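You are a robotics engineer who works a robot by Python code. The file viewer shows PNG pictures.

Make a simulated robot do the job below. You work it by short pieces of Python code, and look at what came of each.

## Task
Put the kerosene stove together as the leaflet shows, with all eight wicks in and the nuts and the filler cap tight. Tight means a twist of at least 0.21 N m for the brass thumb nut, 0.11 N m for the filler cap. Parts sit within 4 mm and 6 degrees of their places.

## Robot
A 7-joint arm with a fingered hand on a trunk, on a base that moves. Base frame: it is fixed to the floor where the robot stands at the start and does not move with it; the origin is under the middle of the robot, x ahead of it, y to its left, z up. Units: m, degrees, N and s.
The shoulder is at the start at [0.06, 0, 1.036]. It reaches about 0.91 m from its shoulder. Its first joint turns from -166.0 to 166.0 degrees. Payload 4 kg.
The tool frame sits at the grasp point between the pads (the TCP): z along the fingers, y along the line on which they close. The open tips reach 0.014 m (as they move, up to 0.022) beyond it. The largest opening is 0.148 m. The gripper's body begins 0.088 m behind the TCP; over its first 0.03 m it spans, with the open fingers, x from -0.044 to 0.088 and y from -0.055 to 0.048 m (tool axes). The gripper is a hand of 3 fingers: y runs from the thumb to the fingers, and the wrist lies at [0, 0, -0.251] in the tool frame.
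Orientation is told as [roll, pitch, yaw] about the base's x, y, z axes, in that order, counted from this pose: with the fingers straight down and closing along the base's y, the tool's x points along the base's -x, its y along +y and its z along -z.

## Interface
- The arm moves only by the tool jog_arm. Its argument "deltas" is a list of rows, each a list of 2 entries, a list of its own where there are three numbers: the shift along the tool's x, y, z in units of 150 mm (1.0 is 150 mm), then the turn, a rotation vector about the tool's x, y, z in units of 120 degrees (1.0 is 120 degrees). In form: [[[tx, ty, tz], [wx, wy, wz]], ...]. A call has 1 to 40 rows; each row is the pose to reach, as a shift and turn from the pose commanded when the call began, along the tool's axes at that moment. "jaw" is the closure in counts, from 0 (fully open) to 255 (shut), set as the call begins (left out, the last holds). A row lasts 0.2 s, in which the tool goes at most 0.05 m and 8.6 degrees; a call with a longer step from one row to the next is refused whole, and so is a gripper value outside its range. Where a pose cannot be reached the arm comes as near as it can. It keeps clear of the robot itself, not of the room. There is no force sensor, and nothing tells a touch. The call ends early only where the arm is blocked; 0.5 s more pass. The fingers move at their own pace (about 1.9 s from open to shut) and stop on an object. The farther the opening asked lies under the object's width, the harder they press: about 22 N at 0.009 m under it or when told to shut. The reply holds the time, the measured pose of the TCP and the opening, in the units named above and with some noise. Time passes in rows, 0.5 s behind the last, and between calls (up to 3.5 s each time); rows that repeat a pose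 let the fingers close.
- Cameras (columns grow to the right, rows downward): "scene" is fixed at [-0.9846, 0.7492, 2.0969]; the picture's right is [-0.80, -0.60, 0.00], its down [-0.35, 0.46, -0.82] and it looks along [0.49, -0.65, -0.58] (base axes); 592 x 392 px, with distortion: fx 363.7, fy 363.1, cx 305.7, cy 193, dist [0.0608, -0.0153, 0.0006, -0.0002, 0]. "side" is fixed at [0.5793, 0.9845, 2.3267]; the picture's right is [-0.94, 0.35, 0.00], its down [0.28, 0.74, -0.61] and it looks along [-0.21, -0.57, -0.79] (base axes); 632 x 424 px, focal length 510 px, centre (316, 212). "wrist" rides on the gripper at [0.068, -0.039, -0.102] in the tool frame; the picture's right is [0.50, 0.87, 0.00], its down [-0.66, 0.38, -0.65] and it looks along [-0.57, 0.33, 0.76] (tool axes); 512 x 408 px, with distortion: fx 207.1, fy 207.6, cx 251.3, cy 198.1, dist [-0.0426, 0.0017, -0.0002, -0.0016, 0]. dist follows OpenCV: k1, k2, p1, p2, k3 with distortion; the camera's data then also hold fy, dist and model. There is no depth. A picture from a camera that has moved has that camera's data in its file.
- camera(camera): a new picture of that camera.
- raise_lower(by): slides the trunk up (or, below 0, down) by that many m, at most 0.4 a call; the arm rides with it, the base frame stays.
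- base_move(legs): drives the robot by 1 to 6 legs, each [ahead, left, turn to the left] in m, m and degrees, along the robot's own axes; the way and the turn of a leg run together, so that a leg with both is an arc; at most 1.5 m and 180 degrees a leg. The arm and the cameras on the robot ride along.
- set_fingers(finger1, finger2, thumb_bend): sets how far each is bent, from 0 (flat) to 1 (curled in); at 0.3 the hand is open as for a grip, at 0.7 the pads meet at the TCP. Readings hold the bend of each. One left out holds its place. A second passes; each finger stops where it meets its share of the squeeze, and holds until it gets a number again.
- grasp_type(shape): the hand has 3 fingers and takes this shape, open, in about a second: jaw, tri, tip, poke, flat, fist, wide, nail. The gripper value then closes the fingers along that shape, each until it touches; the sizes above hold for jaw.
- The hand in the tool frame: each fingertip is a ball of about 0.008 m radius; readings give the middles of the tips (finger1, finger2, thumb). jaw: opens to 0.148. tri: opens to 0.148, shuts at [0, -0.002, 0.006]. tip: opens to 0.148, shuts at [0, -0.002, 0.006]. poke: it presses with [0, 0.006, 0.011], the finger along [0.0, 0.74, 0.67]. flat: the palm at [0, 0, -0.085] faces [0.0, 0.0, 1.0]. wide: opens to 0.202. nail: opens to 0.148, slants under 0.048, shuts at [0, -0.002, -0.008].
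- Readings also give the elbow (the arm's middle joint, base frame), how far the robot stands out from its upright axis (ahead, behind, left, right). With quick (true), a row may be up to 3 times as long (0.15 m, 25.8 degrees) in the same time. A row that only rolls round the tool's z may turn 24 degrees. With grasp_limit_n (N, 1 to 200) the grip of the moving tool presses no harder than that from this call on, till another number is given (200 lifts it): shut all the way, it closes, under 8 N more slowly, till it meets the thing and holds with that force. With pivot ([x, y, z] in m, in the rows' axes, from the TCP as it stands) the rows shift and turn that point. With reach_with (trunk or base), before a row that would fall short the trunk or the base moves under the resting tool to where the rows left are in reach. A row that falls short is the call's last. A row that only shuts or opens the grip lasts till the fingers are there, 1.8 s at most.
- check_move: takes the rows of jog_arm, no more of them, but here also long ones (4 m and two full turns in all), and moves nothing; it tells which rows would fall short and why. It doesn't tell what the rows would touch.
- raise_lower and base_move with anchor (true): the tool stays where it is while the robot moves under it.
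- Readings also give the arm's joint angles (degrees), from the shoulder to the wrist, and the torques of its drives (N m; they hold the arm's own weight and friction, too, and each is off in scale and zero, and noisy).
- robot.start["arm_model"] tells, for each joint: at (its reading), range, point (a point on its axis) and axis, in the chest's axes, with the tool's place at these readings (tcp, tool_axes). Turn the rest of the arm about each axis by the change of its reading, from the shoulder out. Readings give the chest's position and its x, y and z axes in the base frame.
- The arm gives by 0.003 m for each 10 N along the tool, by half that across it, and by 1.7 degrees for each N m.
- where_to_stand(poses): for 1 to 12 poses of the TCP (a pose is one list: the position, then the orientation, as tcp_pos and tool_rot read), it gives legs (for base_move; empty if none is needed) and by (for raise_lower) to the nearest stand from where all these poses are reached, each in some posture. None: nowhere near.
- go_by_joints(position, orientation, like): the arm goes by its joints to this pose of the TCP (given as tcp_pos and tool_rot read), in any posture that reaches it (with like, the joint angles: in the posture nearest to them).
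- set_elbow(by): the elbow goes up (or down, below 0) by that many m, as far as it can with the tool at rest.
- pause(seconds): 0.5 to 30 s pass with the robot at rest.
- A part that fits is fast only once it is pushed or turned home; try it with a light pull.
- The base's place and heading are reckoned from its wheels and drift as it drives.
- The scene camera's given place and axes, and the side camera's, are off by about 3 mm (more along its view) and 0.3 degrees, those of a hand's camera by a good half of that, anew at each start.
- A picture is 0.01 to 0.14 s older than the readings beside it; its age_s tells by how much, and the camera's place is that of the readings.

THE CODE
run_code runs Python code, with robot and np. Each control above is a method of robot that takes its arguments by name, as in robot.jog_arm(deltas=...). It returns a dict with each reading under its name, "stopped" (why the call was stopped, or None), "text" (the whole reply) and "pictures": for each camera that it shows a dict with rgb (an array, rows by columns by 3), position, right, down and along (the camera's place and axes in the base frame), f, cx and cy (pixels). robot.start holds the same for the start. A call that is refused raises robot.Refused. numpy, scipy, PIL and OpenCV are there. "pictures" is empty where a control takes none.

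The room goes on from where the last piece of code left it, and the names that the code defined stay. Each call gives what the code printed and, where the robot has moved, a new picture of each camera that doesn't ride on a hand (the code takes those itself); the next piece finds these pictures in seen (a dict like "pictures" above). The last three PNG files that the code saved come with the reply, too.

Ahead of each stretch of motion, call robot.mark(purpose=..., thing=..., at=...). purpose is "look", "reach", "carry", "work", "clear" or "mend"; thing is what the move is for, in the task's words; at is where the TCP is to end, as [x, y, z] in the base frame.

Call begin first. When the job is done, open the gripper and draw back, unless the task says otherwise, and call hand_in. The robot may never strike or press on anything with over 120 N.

Request:
begin()

```text
The code runs in /workdir/runs/start0.
clock: 0.0
tcp_pos: [0.2371, -0.2387, 1.0737]
tool_rot: [0.0, 0.0, 0.1]
width: 0.1481
shape: jaw
bend: [0.3, 0.3, 0.3]
fingertips: [[0.071, 0.0414, 0.0059], [-0.0717, 0.0411, 0.0058], [-0.0003, -0.0824, 0.0058]]
joint angles: [5.2, -14.4, -40.1, 115.5, -9.5, 75.8, -132.1]
joint torques: [-0.29, -0.65, 0.45, -4.63, 0.09, 0.02, -0.07]
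elbow: [-0.0013, -0.0189, 1.3701]
trunk travel left (down, up): [-0.471, 0.119]
robot x, y, heading: [0.0001, -0.003, -0.1]
stands out: [0.319, 0.285, 0.319, 0.33]
chest position: [0.0, 0.0002, 1.0358]
chest axes: [[1.0, 0.0, 0.0], [0.0, 1.0, 0.0], [0.0, 0.0, 1.0]]
at 0 s; pictures: scene, side
```

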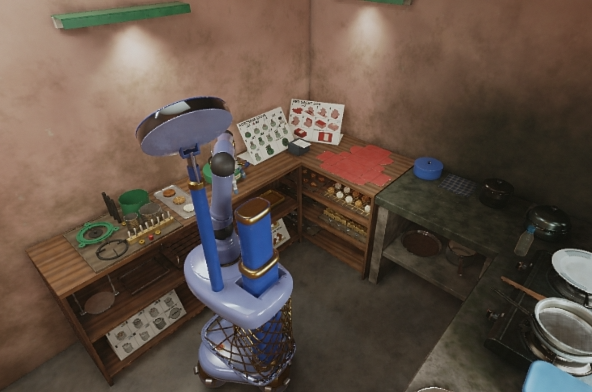

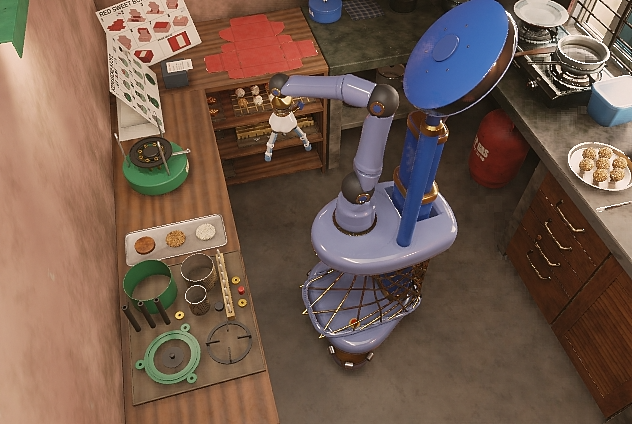

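```python
import numpy as np, cv2
from PIL import Image
print(robot.start.keys())
for k,v in robot.start.items():
    if k!='pictures': print(k, v)
P=robot.start['pictures']
for k,p in P.items():
    print(k,{a:b for a,b in p.items() if a!='rgb'})
w=robot.camera(camera='wrist')
print(w['text'])
p=w['pictures']['wrist']
print({a:b for a,b in p.items() if a!='rgb'})
def save(rgb,name,box=None,s=2):
    im=Image.fromarray(rgb)
    if box: im=im.crop(box)
    im=im.resize((int(im.width*s),int(im.height*s)),Image.LANCZOS)
    im.save(name)
save(p['rgb'],'w.png',s=2)
save(P['side']['rgb'],'side.png',(90,0,330,424),s=3.5)
save(P['scene']['rgb'],'scene.png',(20,80,400,380),s=3.5)
```

```text
dict_keys(['stopped', 'text', 'clock', 'tcp_pos', 'tool_rot', 'width', 'shape', 'bend', 'fingertips', 'joint angles', 'joint torques', 'elbow', 'trunk travel left (down, up)', 'robot x, y, heading', 'stands out', 'chest position', 'chest axes', 'pictures', 'arm_model'])
stopped None
text clock: 0.0
tcp_pos: [0.2371, -0.2387, 1.0737]
tool_rot: [0.0, 0.0, 0.1]
width: 0.1481
shape: jaw
bend: [0.3, 0.3, 0.3]
fingertips: [[0.071, 0.0414, 0.0059], [-0.0717, 0.0411, 0.0058], [-0.0003, -0.0824, 0.0058]]
joint angles: [5.2, -14.4, -40.1, 115.5, -9.5, 75.8, -132.1]
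joint torques: [-0.29, -0.65, 0.45, -4.63, 0.09, 0.02, -0.07]
elbow: [-0.0013, -0.0189, 1.3701]
trunk travel left (down, up): [-0.471, 0.119]
robot x, y, heading: [0.0001, -0.003, -0.1]
stands out: [0.319, 0.285, 0.319, 0.33]
chest position: [0.0, 0.0002, 1.0358]
chest axes: [[1.0, 0.0, 0.0], [0.0, 1.0, 0.0], [0.0, 0.0, 1.0]]
clock 0.0
tcp_pos [0.2371, -0.2387, 1.0737]
tool_rot [0.0, 0.0, 0.1]
width 0.1481
shape jaw
bend [0.3, 0.3, 0.3]
fingertips [[0.071, 0.0414, 0.0059], [-0.0717, 0.0411, 0.0058], [-0.0003, -0.0824, 0.0058]]
joint angles [5.2, -14.4, -40.1, 115.5, -9.5, 75.8, -132.1]
joint torques [-0.29, -0.65, 0.45, -4.63, 0.09, 0.02, -0.07]
elbow [-0.0013, -0.0189, 1.3701]
trunk travel left (down, up) [-0.471, 0.119]
robot x, y, heading [0.0001, -0.003, -0.1]
stands out [0.319, 0.285, 0.319, 0.33]
chest position [0.0, 0.0002, 1.0358]
chest axes [[1.0, 0.0, 0.0], [0.0, 1.0, 0.0], [0.0, 0.0, 1.0]]
arm_model {'at': [5.21, -14.42, -40.11, 115.47, -9.52, 75.84, -132.08], 'range': [[-164.0, 164.0], [-84.0, 118.0], [-147.0, 147.0], [2.0, 147.0], [-164.0, 164.0], [-115.0, 115.0], [-172.0, 172.0]], 'point': [[0.06, 0.0, -0.1617], [0.06, 0.0, 0.0002], [0.035, 0.0023, 0.098], [0.0014, -0.0183, 0.3331], [0.0784, -0.0959, 0.3427], [0.2366, -0.2388, 0.2889], [0.2366, -0.2388, 0.2189]], 'axis': [[0.0, 0.0, -1.0], [0.0909, 0.9959, 0.0], [-0.2479, 0.0226, 0.9685], [0.6909, 0.7049, 0.1604], [0.7197, -0.6497, -0.2447], [0.6701, 0.7423, 0.0], [-0.0001, 0.0001, -1.0]], 'slides': [False, False, False, False, False, False, False], 'tcp': [0.2366, -0.2388, 0.0383], 'tool_axes': [[-1.0, 0.0, 0.0001], [0.0, 1.0, 0.0001], [-0.0001, 0.0001, -1.0]]}
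scene {'position': array([-0.9846,  0.7492,  2.0969]), 'right': array([-0.7966, -0.6045,  0.    ]), 'down': array([-0.3481,  0.4587, -0.8175]), 'along': array([ 0.4942, -0.6512, -0.5759]), 'f': 363.7, 'cx': 305.7, 'cy': 193.0, 'fy': 363.1, 'dist': array([ 0.0608, -0.0153,  0.0006, -0.0002,  0.    ]), 'model': 'radial', 'age_s': 0.109}
wrist {'position': array([ 0.1676, -0.2779,  1.1767]), 'right': array([-5.010e-01,  8.654e-01,  6.000e-04]), 'down': array([0.6546, 0.3785, 0.6544]), 'along': array([ 0.5661,  0.3282, -0.7561]), 'f': 207.1, 'cx': 251.3, 'cy': 198.1, 'fy': 207.6, 'dist': array([-0.0426,  0.0017, -0.0002, -0.0016,  0.    ]), 'model': 'radial', 'age_s': 0.101}
side {'position': array([0.5793, 0.9845, 2.3267]), 'right': array([-0.9374,  0.3483,  0.    ]), 'down': array([ 0.2752,  0.7407, -0.6129]), 'along': array([-0.2135, -0.5745, -0.7901]), 'f': 509.7, 'cx': 316.0, 'cy': 212.0, 'age_s': 0.104}
taken
{'position': array([ 0.1676, -0.2779,  1.1767]), 'right': array([-5.010e-01,  8.654e-01,  6.000e-04]), 'down': array([0.6546, 0.3785, 0.6544]), 'along': array([ 0.5661,  0.3282, -0.7561]), 'f': 207.1, 'cx': 251.3, 'cy': 198.1, 'fy': 207.6, 'dist': array([-0.0426,  0.0017, -0.0002, -0.0016,  0.    ]), 'model': 'radial', 'age_s': 0.101}
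at 0 s; pictures: w.png, side.png, scene.png
```

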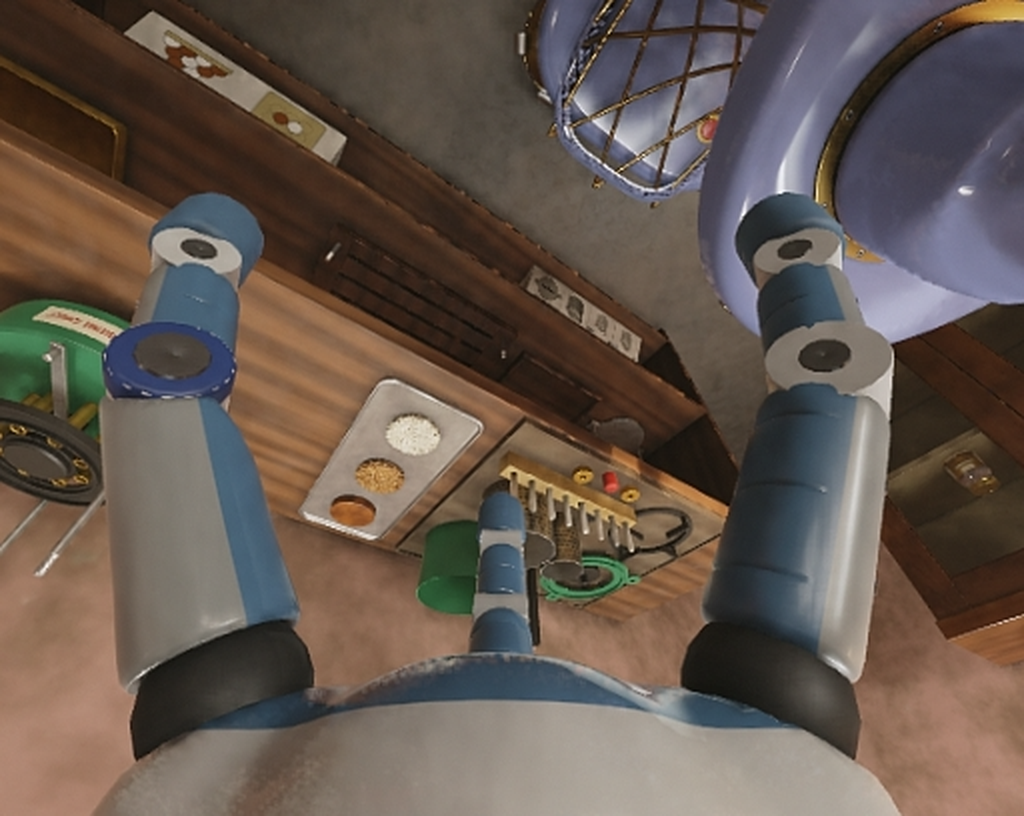

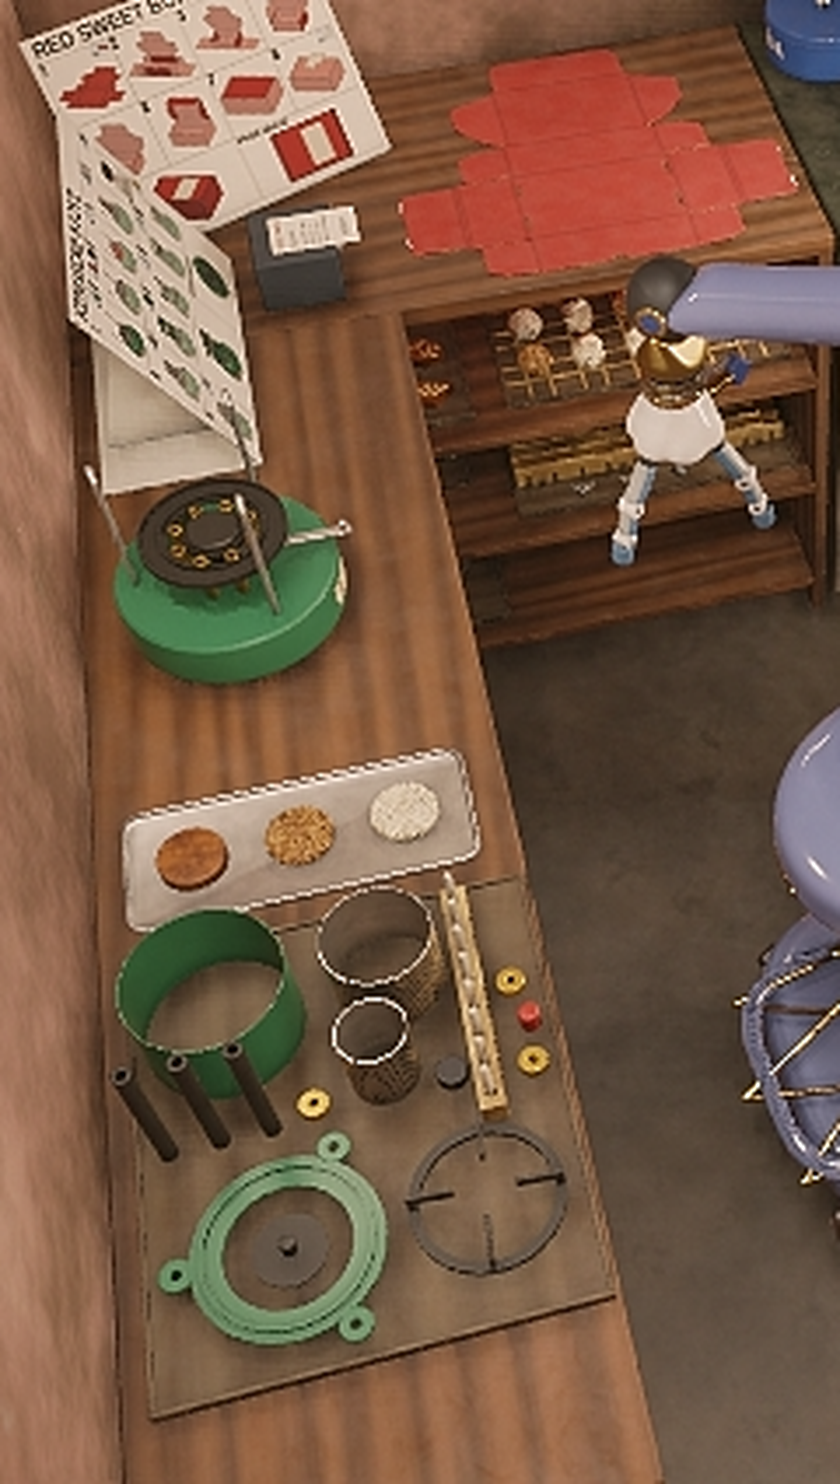

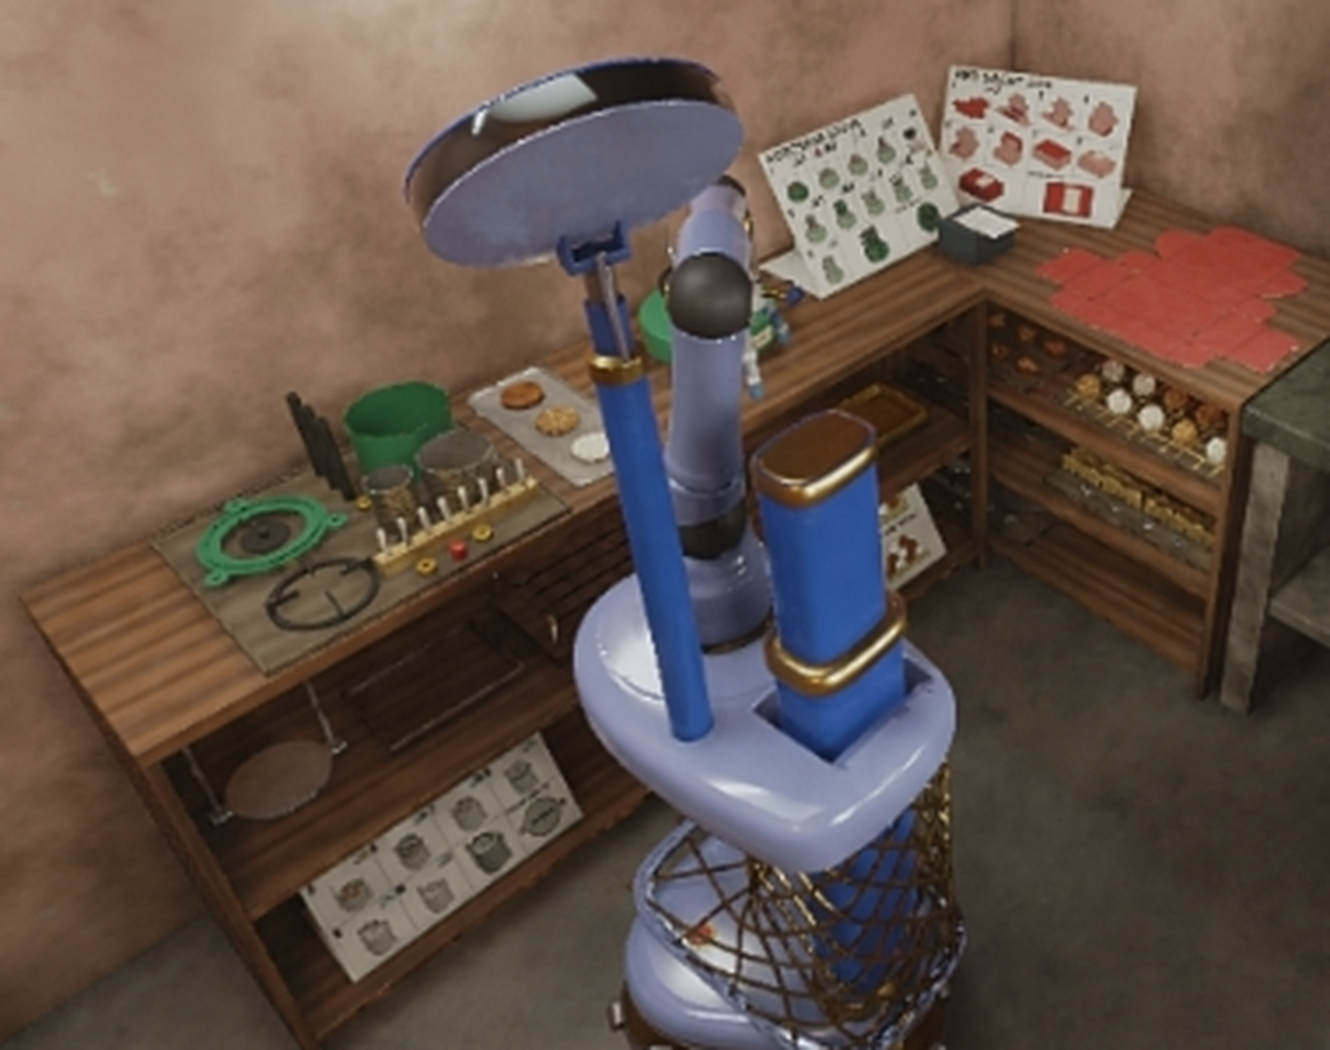

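```python
from scipy.spatial.transform import Rotation as Rot
from scipy.optimize import least_squares
np.set_printoptions(precision=4,suppress=True,linewidth=160)
def Kd(c):
    K=np.array([[c['f'],0,c['cx']],[0,c.get('fy',c['f']),c['cy']],[0,0,1.]])
    return K,np.array(c.get('dist',np.zeros(5)),float)
def Rc(c):
    M=np.array([c['right'],c['down'],c['along']],float)
    U,S,Vt=np.linalg.svd(M); return U@Vt
def proj(c,X):
    X=np.atleast_2d(np.array(X,float)); K,d=Kd(c)
    Y=(X-c['position'])@Rc(c).T
    uv,_=cv2.projectPoints(Y.reshape(-1,1,3),np.zeros(3),np.zeros(3),K,d)
    return uv.reshape(-1,2)
def ray(c,uv):
    K,d=Kd(c); uv=np.array(uv,float).reshape(-1,1,2)
    n=cv2.undistortPointsIter(uv,K,d,None,None,(cv2.TERM_CRITERIA_COUNT|cv2.TERM_CRITERIA_EPS,50,1e-9)).reshape(-1,2)
    v=np.c_[n,np.ones(len(n))]@Rc(c); return v/np.linalg.norm(v,axis=1)[:,None]
def onz(c,uv,z):
    v=ray(c,uv); p=np.array(c['position']); t=(z-p[2])/v[:,2]
    r=p+v*t[:,None]; return r[0] if len(r)==1 else r
def tri(obs):
    A=np.zeros((3,3));b=np.zeros(3)
    for c,uv in obs:
        v=ray(c,uv)[0];M=np.eye(3)-np.outer(v,v);A+=M;b+=M@c['position']
    X=np.linalg.solve(A,b)
    return X,[np.round(proj(c,X)[0]-uv,1) for c,uv in obs]
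S0=P['side'];C0=P['scene'];W0=p
sd=lambda x,y:(90+(x+.5)/3.5-.5,(y+.5)/3.5-.5)
sc=lambda x,y:(20+(x+.5)/3.5-.5,80+(y+.5)/3.5-.5)
wr=lambda x,y:((x+.5)/2-.5,(y+.5)/2-.5)
print('mat corner near',tri([(S0,sd(615,1297)),(C0,sc(267,673))]))
print('mat corner far',tri([(S0,sd(152,1417)),(C0,sc(152,540))]))
print('mat corner near2',tri([(S0,sd(522,876)),(C0,sc(568,510)),(W0,wr(526,417))]))
print('red',tri([(S0,sd(529,1012)),(C0,sc(458,547)),(W0,wr(612,484))]))
print('nut1',tri([(S0,sd(511,979)),(C0,sc(483,533)),(W0,wr(583,476))]))
print('nut2',tri([(S0,sd(533,1058)),(C0,sc(427,566)),(W0,wr(630,496))]))
print('white',tri([(S0,sd(405,808)),(C0,sc(592,446)),(W0,wr(413,434))]))
print('leaflet TL',tri([(S0,sd(72,322)),(C0,sc(759,155))]))
print('leaflet TR',tri([(S0,sd(58,115)),(C0,sc(913,95))]))
print('leaflet BL',tri([(S0,sd(260,462)),(C0,sc(820,297))]))
print('lever',tri([(S0,sd(345,527)),(W0,wr(54,350))]))
print('corner',tri([(S0,sd(403,315)),(C0,sc(985,292))]))
print('rod top',tri([(S0,sd(240,497)),(W0,wr(40,573))]))
```

```text
mat corner near (array([0.525 , 0.3861, 0.7939]), [array([-0.6, -1.6]), array([-0.9,  0.9])])
mat corner far (array([0.9205, 0.3491, 0.7938]), [array([-0.5, -1.7]), array([-0.8,  0.8])])
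mat corner near2 (array([ 0.4823, -0.0662,  0.7909]), [array([ 0.9, -0.1]), array([0.5, 1. ]), array([-1.8,  2.8])])
red (array([0.5168, 0.1002, 0.8124]), [array([ 1.2, -0.9]), array([-0.1,  1.4]), array([-2.1,  2.4])])
nut1 (array([0.5243, 0.0557, 0.8071]), [array([ 1. , -0.7]), array([-0.2,  1. ]), array([-1.7,  1.6])])
nut2 (array([0.5267, 0.1467, 0.8072]), [array([ 1.1, -0.7]), array([-0.3,  0.9]), array([-1.6,  1.3])])
white (array([ 0.5761, -0.1855,  0.8001]), [array([ 0.9, -0. ]), array([0.2, 1.1]), array([-2.2,  2.6])])
leaflet TL (array([ 0.7781, -0.792 ,  1.0476]), [array([-0.5, -1.9]), array([-0.4,  1. ])])
leaflet TR (array([ 0.7483, -1.2172,  1.0423]), [array([-0.4, -1.6]), array([-0.3,  0.8])])
leaflet BL (array([ 0.6297, -0.7782,  0.7931]), [array([-0.2, -0.6]), array([-0.2,  0.4])])
lever (array([ 0.555 , -0.5363,  0.8741]), [array([0.3, 0.7]), array([-2.2,  0.4])])
corner (array([ 0.3981, -1.0168,  0.776 ]), [array([-0.1, -0.5]), array([-0.1,  0.3])])
rod top (array([ 0.6505, -0.4555,  1.0268]), [array([0.3, 1. ]), array([-2.9,  1.1])])
at 0 s; pictures: none, as the robot has not moved
```

```python
R0=np.diag([-1.,1,-1])
def rpy2R(r): return Rot.from_euler('xyz',r,degrees=True).as_matrix()@R0
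def R2rpy(R): return Rot.from_matrix(R@R0.T).as_euler('xyz',degrees=True)
AM=robot.start['arm_model']
AX=np.array(AM['axis'],float);AX/=np.linalg.norm(AX,axis=1)[:,None];PT=np.array(AM['point']);Q0=np.array(AM['at']);RNG=np.array(AM['range'])
def fk(q,all=False):
    R=np.eye(3);t=np.zeros(3);pts=[]
    for i in range(7):
        pts.append(R@PT[i]+t)
        Ri=Rot.from_rotvec(AX[i]*np.radians(q[i]-Q0[i])).as_matrix()
        t=R@(PT[i]-Ri@PT[i])+t;R=R@Ri
    p=R@np.array(AM['tcp'])+t;Rt=R@np.array(AM['tool_axes']).T
    return (p,Rt,pts) if all else (p,Rt)
print(fk(Q0))
# camera in tool frame
Rt=rpy2R(robot.start['tool_rot']);pt=np.array(robot.start['tcp_pos'])
CAMP=Rt.T@(W0['position']-pt);CAMR=Rc(W0)@Rt
print(CAMP,CAMR)
def wcam(p,R):
    c=dict(W0);c.pop('rgb',None);c['position']=p+R@CAMP;M=CAMR@R.T;c['right'],c['down'],c['along']=M;return c
for uv in [(403,315),(522,876),(615,1297),(660,1470),(480,650)]: print(onz(S0,sd(*uv),0.785))
for uv in [(120,1470),(95,760),(85,520)]: print('back',onz(S0,sd(*uv),0.785))
for uv in [(130,762),(267,690),(568,520),(985,292),(20,598)]: print('sc',onz(C0,sc(*uv),0.785))
print('base front',onz(S0,(302,290),0.35),onz(S0,(312,245),0.85))
def lookpose(c,T,row=150,up=np.array([0,0,1.])):
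    v=T-c;v/=np.linalg.norm(v)
    d=up-v*(up@v);d/=np.linalg.norm(d)
    a=np.arctan((198.1-row)/207.)
    al=v*np.cos(a)+d*np.sin(a);dn=d*np.cos(a)-v*np.sin(a);rt=np.cross(dn,al)
    R=np.array([rt,dn,al]).T@CAMR
    return c-R@CAMP,R
L=np.array([0.692,-0.995,0.92]);n=np.array([-0.862,0.06,0.503])
pl,Rl=lookpose(L+0.28*n,L,140)
print(pl,R2rpy(Rl))
print(proj(wcam(pl,Rl),[[0.778,-0.792,1.047],[0.748,-1.217,1.042],[0.63,-0.778,0.793],[0.6,-1.2,0.793]]))
print(robot.where_to_stand(poses=[list(pl)+list(R2rpy(Rl))]))
```

```text
(array([ 0.2366, -0.2388,  0.0383]), array([[-1.    ,  0.    , -0.0001],
       [ 0.    ,  1.    ,  0.0001],
       [ 0.0001,  0.0001, -1.    ]]))
[ 0.0696 -0.0391 -0.103 ] [[ 0.4995  0.8663 -0.0006]
 [-0.6553  0.3774 -0.6544]
 [-0.5667  0.3273  0.7561]]
[ 0.3994 -1.0015  0.785 ]
[ 0.4852 -0.071   0.785 ]
[0.5244 0.3882 0.785 ]
[0.532  0.5418 0.785 ]
[ 0.4496 -0.3866  0.785 ]
back [0.9527 0.3855 0.785 ]
back [ 0.8804 -0.3786  0.785 ]
back [ 0.8466 -0.7557  0.785 ]
sc [0.528  0.5522 0.785 ]
sc [0.5086 0.3936 0.785 ]
sc [ 0.4781 -0.0584  0.785 ]
sc [ 0.3905 -1.0086  0.785 ]
sc [0.9545 0.508  0.785 ]
base front [ 0.2536 -0.0682  0.35  ] [0.2442 0.0426 0.85  ]
[ 0.5744 -0.9878  1.0214] [ 18.9865 -29.4832 -38.9974]
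[[388.4458 241.1727]
 [107.7532 237.925 ]
 [430.077   13.3776]
 [ 70.786   11.5588]]
{'stopped': None, 'text': 'legs: [[0.15, -0.525, 0.0]]\nby: 0.1', 'legs': [[0.15, -0.525, 0.0]], 'by': 0.1, 'pictures': {}}
at 0 s; pictures: scene, side
```

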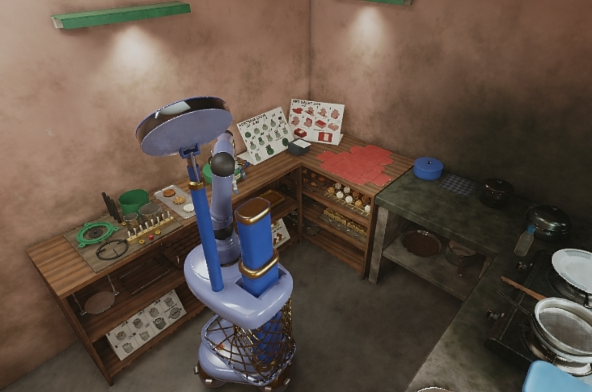

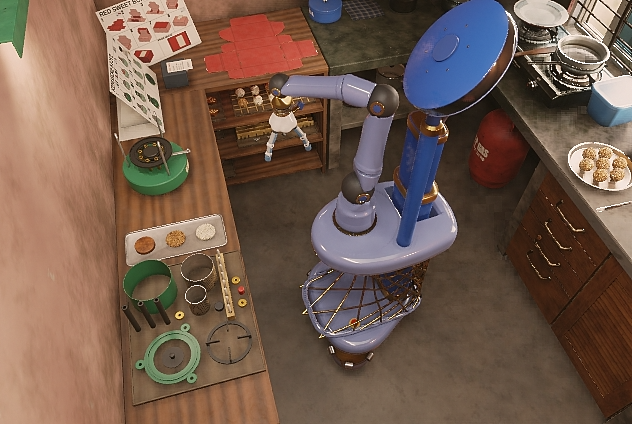

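```python
im=S0['rgb'].copy()
im=cv2.resize(im[150:400,230:480],None,fx=4,fy=4,interpolation=cv2.INTER_CUBIC)
def poly(im,c,X,off=(0,0),s=1,col=(0,255,0),closed=True):
    uv=(proj(c,X)-off+.5)*s-.5
    cv2.polylines(im,[np.round(uv*16).astype(np.int32)],closed,col,1,cv2.LINE_AA,4)
def circ(c,r,n=48):
    a=np.linspace(0,2*np.pi,n,endpoint=False);return np.array(c)+r*np.c_[np.cos(a),np.sin(a),0*a]
poly(im,S0,circ([0,0,0.1],0.3),(230,150),4)
poly(im,S0,circ([0,0,0.4],0.3),(230,150),4,(255,0,0))
Image.fromarray(im).save('a.png')
im=cv2.resize(W0['rgb'],None,fx=2,fy=2,interpolation=cv2.INTER_CUBIC)
poly(im,W0,circ([0,0,0.1],0.3),(0,0),2)
poly(im,W0,circ([0,0,0.4],0.3),(0,0),2,(255,0,0))
poly(im,W0,[[0.484+0.09*y,y,0.0] for y in np.linspace(-0.6,0.5,20)],(0,0),2,(255,255,0),False)
poly(im,W0,[[0.484+0.09*y,y,0.785] for y in np.linspace(-0.6,0.5,20)],(0,0),2,(255,255,0),False)
Image.fromarray(im).save('b.png')
```

```text
at 0 s; pictures: a.png, b.png
```

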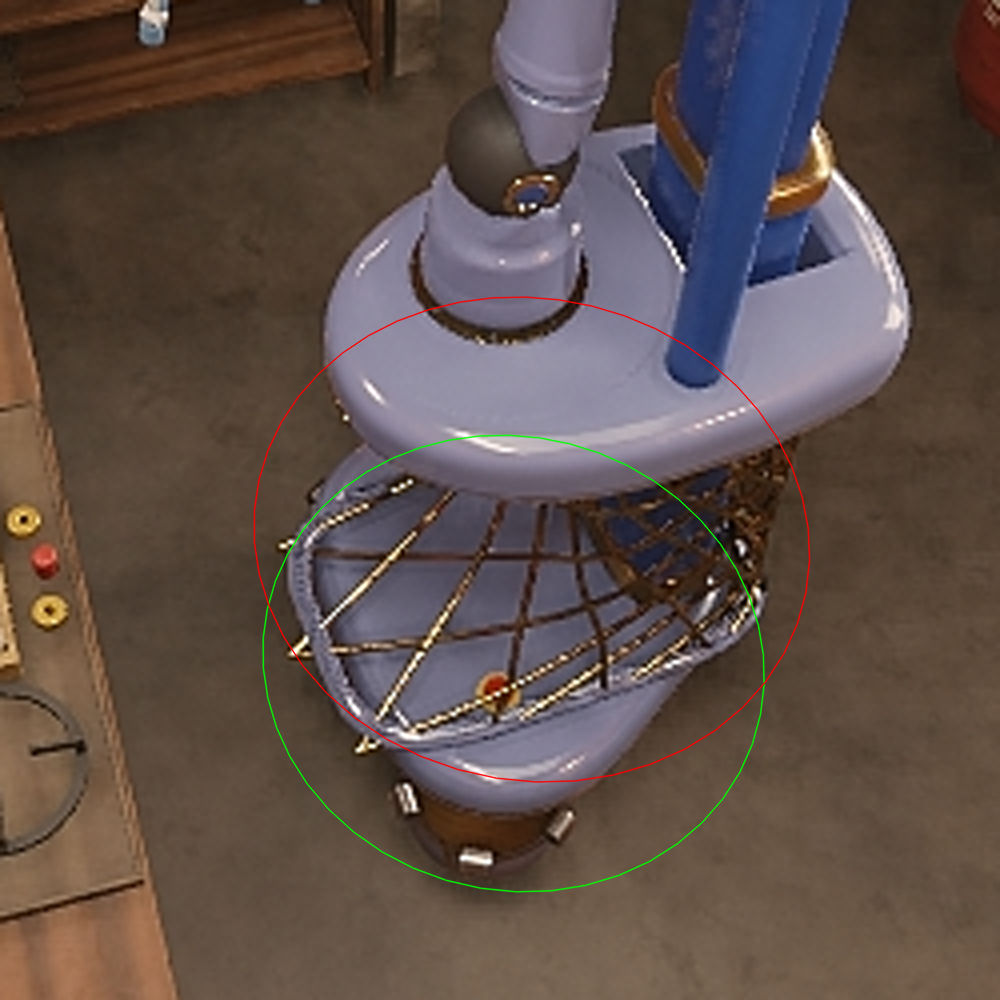

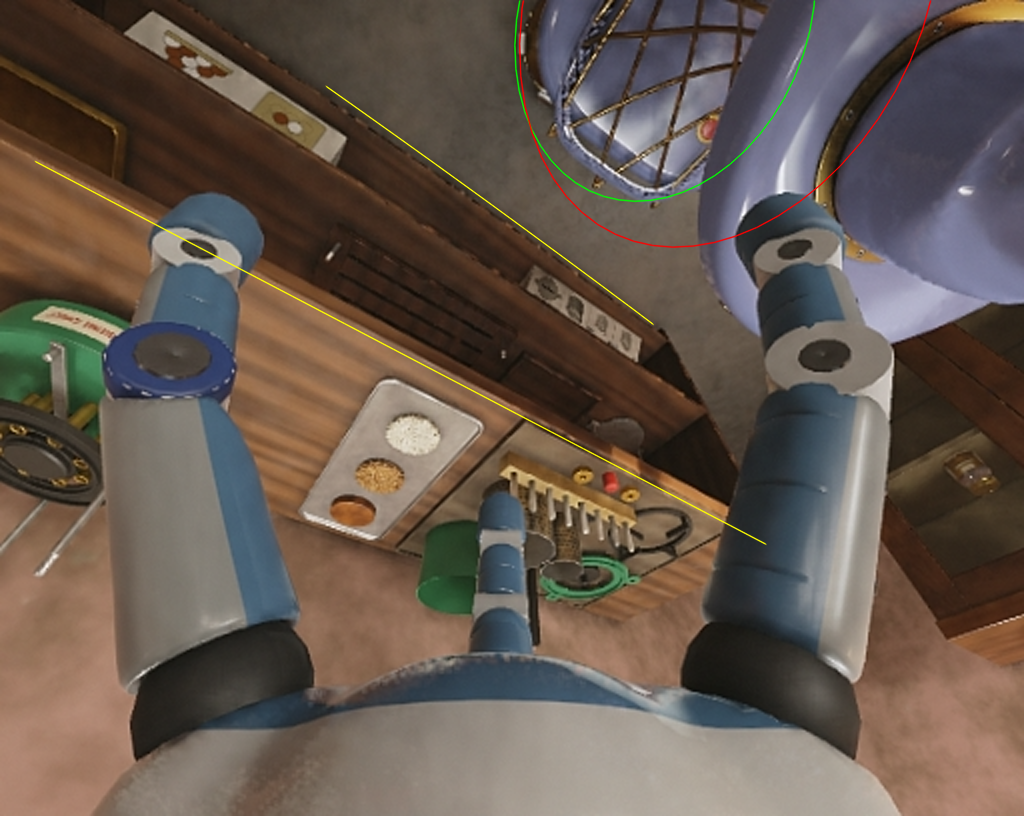

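```python
import pickle
from scipy.spatial.transform import Slerp
class St: pass
G=St(); G.last=robot.start; G.p=np.array(robot.start['tcp_pos']);G.R=rpy2R(robot.start['tool_rot']); G.pics={}
def upd(r,sync=False):
    G.last=r
    if sync or r.get('stopped'):
        G.p=np.array(r['tcp_pos'],float);G.R=rpy2R(r['tool_rot'])
    return r
def show(r=None):
    r=r or G.last
    print('t',r['clock'],'tcp',r['tcp_pos'],r['tool_rot'],'w',r['width'],'bend',r['bend'],'\n  q',r['joint angles'],'tq',r['joint torques'],'base',r['robot x, y, heading'],'cz',r['chest position'][2],'stop',r['stopped'])
def dense(wps,blend):
    # wps: list of (p,R) incl. start; corner-rounded dense path
    ps=[np.array(w[0],float) for w in wps];Rs=[w[1] for w in wps];n=len(wps)
    sl=Slerp(np.arange(n),Rot.from_matrix(Rs));u=np.linspace(0,n-1,200*(n-1)+1)
    Pp=np.array([np.interp(u,np.arange(n),[q[k] for q in ps]) for k in range(3)]).T
    for i in range(1,n-1):
        l0=np.linalg.norm(ps[i]-ps[i-1]);l1=np.linalg.norm(ps[i+1]-ps[i])
        b=blend[i-1] if hasattr(blend,'__len__') else blend
        if l0<1e-4 or l1<1e-4 or b<=0: continue
        f0=min(b/l0,.5);f1=min(b/l1,.5);A=ps[i]+(ps[i-1]-ps[i])*f0;B=ps[i]+(ps[i+1]-ps[i])*f1
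        m=(u>=i-f0)&(u<=i+f1);t=np.where(u[m]<i,.5*(u[m]-(i-f0))/f0,.5+.5*(u[m]-i)/f1)[:,None]
        Pp[m]=(1-t)**2*A+2*t*(1-t)*ps[i]+t*t*B
    return u,Pp,sl(u)
def plan(wps,v=0.04,w=7.5,blend=0.04,roll=20,start=None):
    wps=[start or (G.p,G.R)]+[(np.array(a,float),b) for a,b in wps]
    u,Pp,Rr=dense(wps,blend)
    vv=np.array(v if hasattr(v,'__len__') else [v]*(len(wps)-1));vs=vv[np.minimum(u[:-1].astype(int),len(vv)-1)]
    dp=np.linalg.norm(np.diff(Pp,axis=0),axis=1);da=np.degrees((Rr[:-1].inv()*Rr[1:]).magnitude())
    s=np.r_[0,np.cumsum(np.maximum(dp/vs,da/w)+1e-9)]
    T=s[-1];N=max(1,int(np.ceil(T+(1 if T>2 else 0))))
    st=np.ones(N)
    if N>2: st[0]=st[-1]=.5
    tt=np.cumsum(st)/st.sum()*T
    idx=np.clip(np.searchsorted(s,tt-1e-9),0,len(s)-1);idx[-1]=len(s)-1
    return [(Pp[i],Rr[int(i)].as_matrix()) for i in idx]
def rows(poses,p0=None,R_=None):
    p0=G.p if p0 is None else p0;R_=G.R if R_ is None else R_
    return [[(R_.T@(p-p0)/0.15).tolist(),(np.degrees(Rot.from_matrix(R_.T@R).as_rotvec())/120).tolist()] for p,R in poses]
def run(poses,**kw):
    r=None
    while poses:
        k=min(40,len(poses))
        while k>1 and max(np.degrees(Rot.from_matrix(G.R.T@R).magnitude()) for p,R in poses[:k])>175: k-=1
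        ch,poses=poses[:k],poses[k:]
        r=robot.jog_arm(deltas=rows(ch),**kw);kw.pop('jaw',None)
        G.p,G.R=ch[-1][0].copy(),ch[-1][1].copy();upd(r)
        if r['stopped']: print('STOPPED',r['stopped']);break
    return r
def go(wps,v=0.04,w=7.5,blend=0.04,**kw): return run(plan(wps,v,w,blend),**kw)
def chk(wps,**k):
    return robot.check_move(deltas=rows(plan(wps,**k)[:40]))['text']
def base_to(x,y,h=-5.15,**kw):
    bx,by,bh=G.last['robot x, y, heading'];th=np.radians(h-bh);c,s=np.cos(np.radians(bh)),np.sin(np.radians(bh))
    d=np.array([[c,s],[-s,c]])@[x-bx,y-by]
    V=np.eye(2) if abs(th)<1e-4 else np.array([[np.sin(th),-(1-np.cos(th))],[1-np.cos(th),np.sin(th)]])/th
    a=np.linalg.solve(V,d)
    r=robot.base_move(legs=[[float(a[0]),float(a[1]),float(h-bh)]],**kw);return upd(r,True)
def pic(name,cam='wrist',n=1):
    cs=[robot.camera(camera=cam)['pictures'][cam] for i in range(n)]
    c=dict(cs[-1])
    if n>1:
        c['rgb']=np.mean([x['rgb'].astype(float) for x in cs],0).round().astype(np.uint8)
        for k in ['position','right','down','along']: c[k]=np.mean([x[k] for x in cs],0)
    G.pics[name]=c;return c
robot.mark(purpose='look',thing='leaflet',at=[0.574,-0.988,1.021])
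r=upd(robot.raise_lower(by=0.1),True);show()
r=base_to(0.12,-0.46);show();print(r['text'])
c=pic('s1',n=3);save(c['rgb'],'a.png')
```

```text
t 1.8 tcp [0.2364, -0.2388, 1.1735] [0.0, 0.0, 0.1] w 0.1481 bend [0.3, 0.3, 0.3] 
  q [5.2, -14.5, -40.0, 115.4, -9.5, 75.9, -132.0] tq [-0.41, -0.73, 0.84, -4.69, 0.03, 0.09, -0.08] base [0.0001, -0.003, -0.1] cz 1.1349 stop None
t 4.8 tcp [0.3378, -0.7152, 1.1745] [0.0, 0.0, -4.9] w 0.1481 bend [0.3, 0.3, 0.3] 
  q [5.2, -14.4, -40.1, 115.3, -9.5, 76.0, -132.1] tq [-0.51, -0.52, 0.45, -4.4, 0.07, 0.04, -0.1] base [0.1245, -0.4559, -5.0] cz 1.1357 stop None
clock: 4.8
tcp_pos: [0.3378, -0.7152, 1.1745]
tool_rot: [0.0, 0.0, -4.9]
width: 0.1481
shape: jaw
bend: [0.3, 0.3, 0.3]
fingertips: [[0.071, 0.0414, 0.0059], [-0.0717, 0.0411, 0.0058], [-0.0003, -0.0824, 0.0058]]
joint angles: [5.2, -14.4, -40.1, 115.3, -9.5, 76.0, -132.1]
joint torques: [-0.51, -0.52, 0.45, -4.4, 0.07, 0.04, -0.1]
elbow: [0.1205, -0.4746, 1.4708]
trunk travel left (down, up): [-0.571, 0.019]
robot x, y, heading: [0.1245, -0.4559, -5.0]
stands out: [0.319, 0.33, 0.318, 0.33]
chest position: [0.123, -0.4561, 1.1357]
chest axes: [[0.9963, -0.0862, 0.0], [0.0862, 0.9963, 0.0003], [0.0, -0.0003, 1.0]]
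at 5 s; pictures: scene, side, a.png
```

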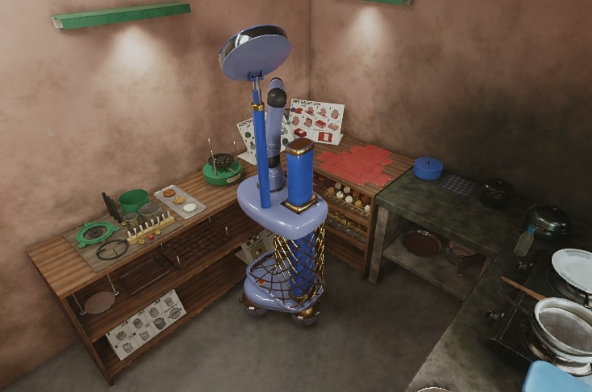

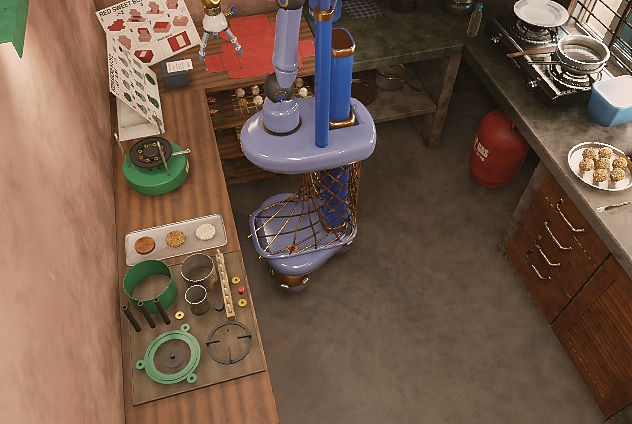

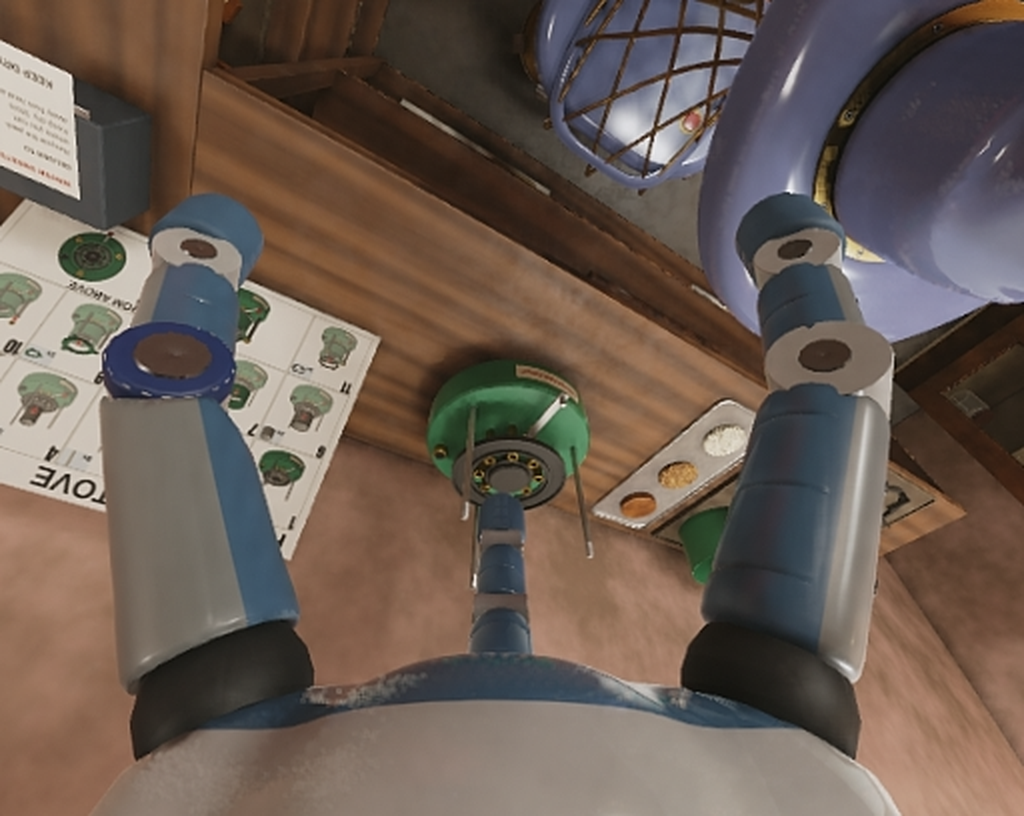

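```python
G.pics['side0']=S0;G.pics['scene0']=C0;G.pics['side1']=seen['side'];G.pics['scene1']=seen['scene']
pl,Rl=lookpose(L+0.26*n,L,135)
t=chk([(pl,Rl)]);print(t)
if 'short' not in t or 'no row' in t.lower() or 'all' in t.lower():
    robot.mark(purpose='look',thing='leaflet',at=pl.tolist())
    go([(pl,Rl)]);show()
    c=pic('leaf1',n=6);save(np.rot90(c['rgb'],2).copy(),'a.png',s=3)
```

```text
every row is in reach
fingertips at the last pose, as now bent (base frame): [[0.567, -0.915, 0.985], [0.662, -0.993, 1.057], [0.557, -1.057, 0.985]]
t 7.7 tcp [0.5916, -0.9882, 1.0139] [19.7, -30.3, -39.3] w 0.1481 bend [0.3, 0.3, 0.3] 
  q [40.4, 52.4, -32.8, 68.6, 67.2, 62.4, -152.3] tq [-0.14, -12.24, -2.22, -4.1, 0.64, -0.04, -0.14] base [0.1244, -0.4555, -5.0] cz 1.135 stop None
at 8 s; pictures: scene, side, a.png
```

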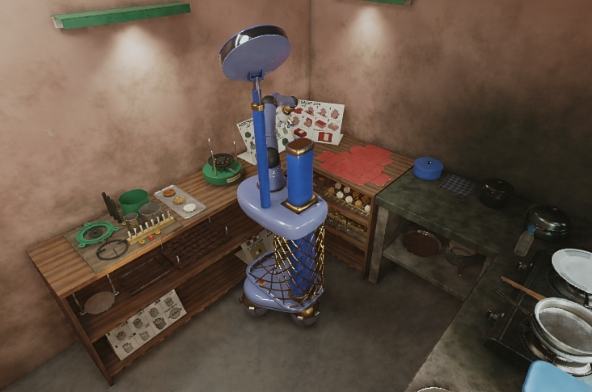

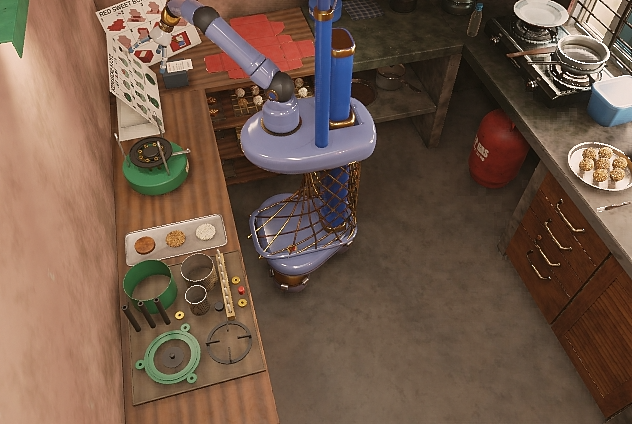

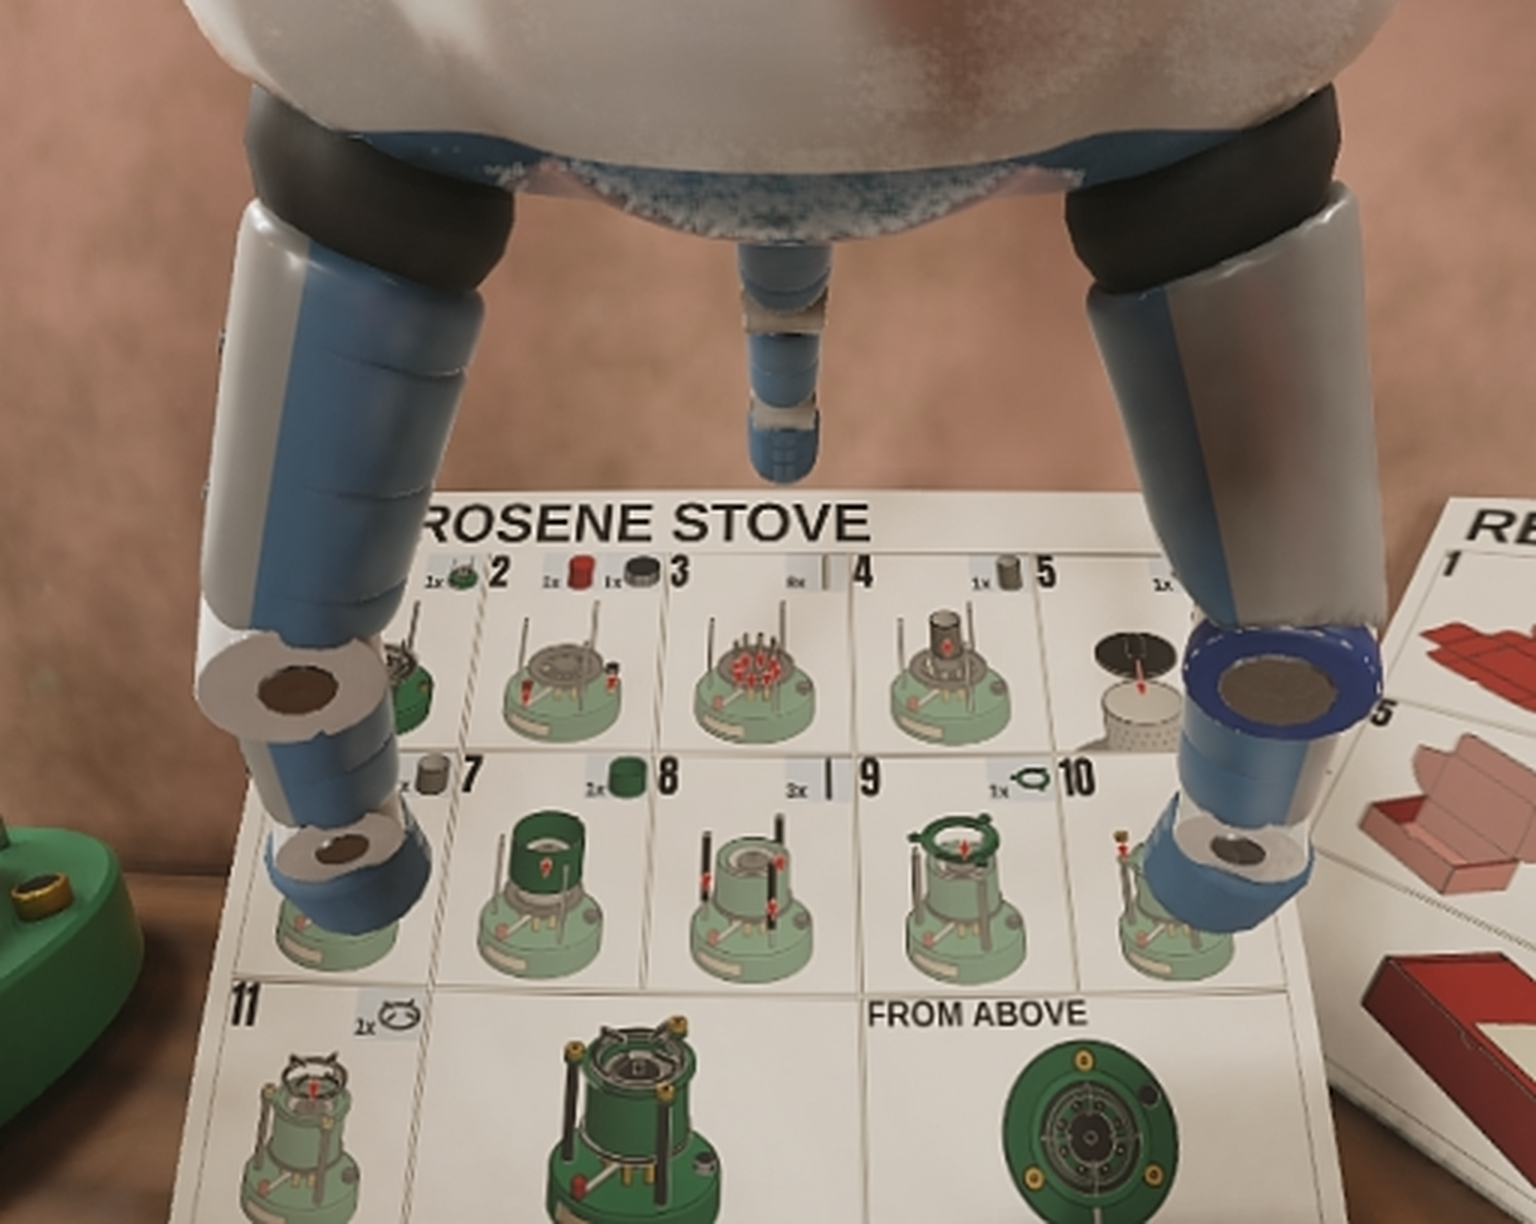

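```python
c=pic('leaf1',n=12);im=np.rot90(c['rgb'],2).copy()
save(im,'a.png',(130,175,400,335),s=6)
save(im,'b.png',(60,325,420,408),s=4.5)
save(G.pics['s1']['rgb'][::-1,::-1].copy(),'c.png',(310,120,512,320),s=6)
```

```text
at 8 s; pictures: a.png, b.png, c.png
```

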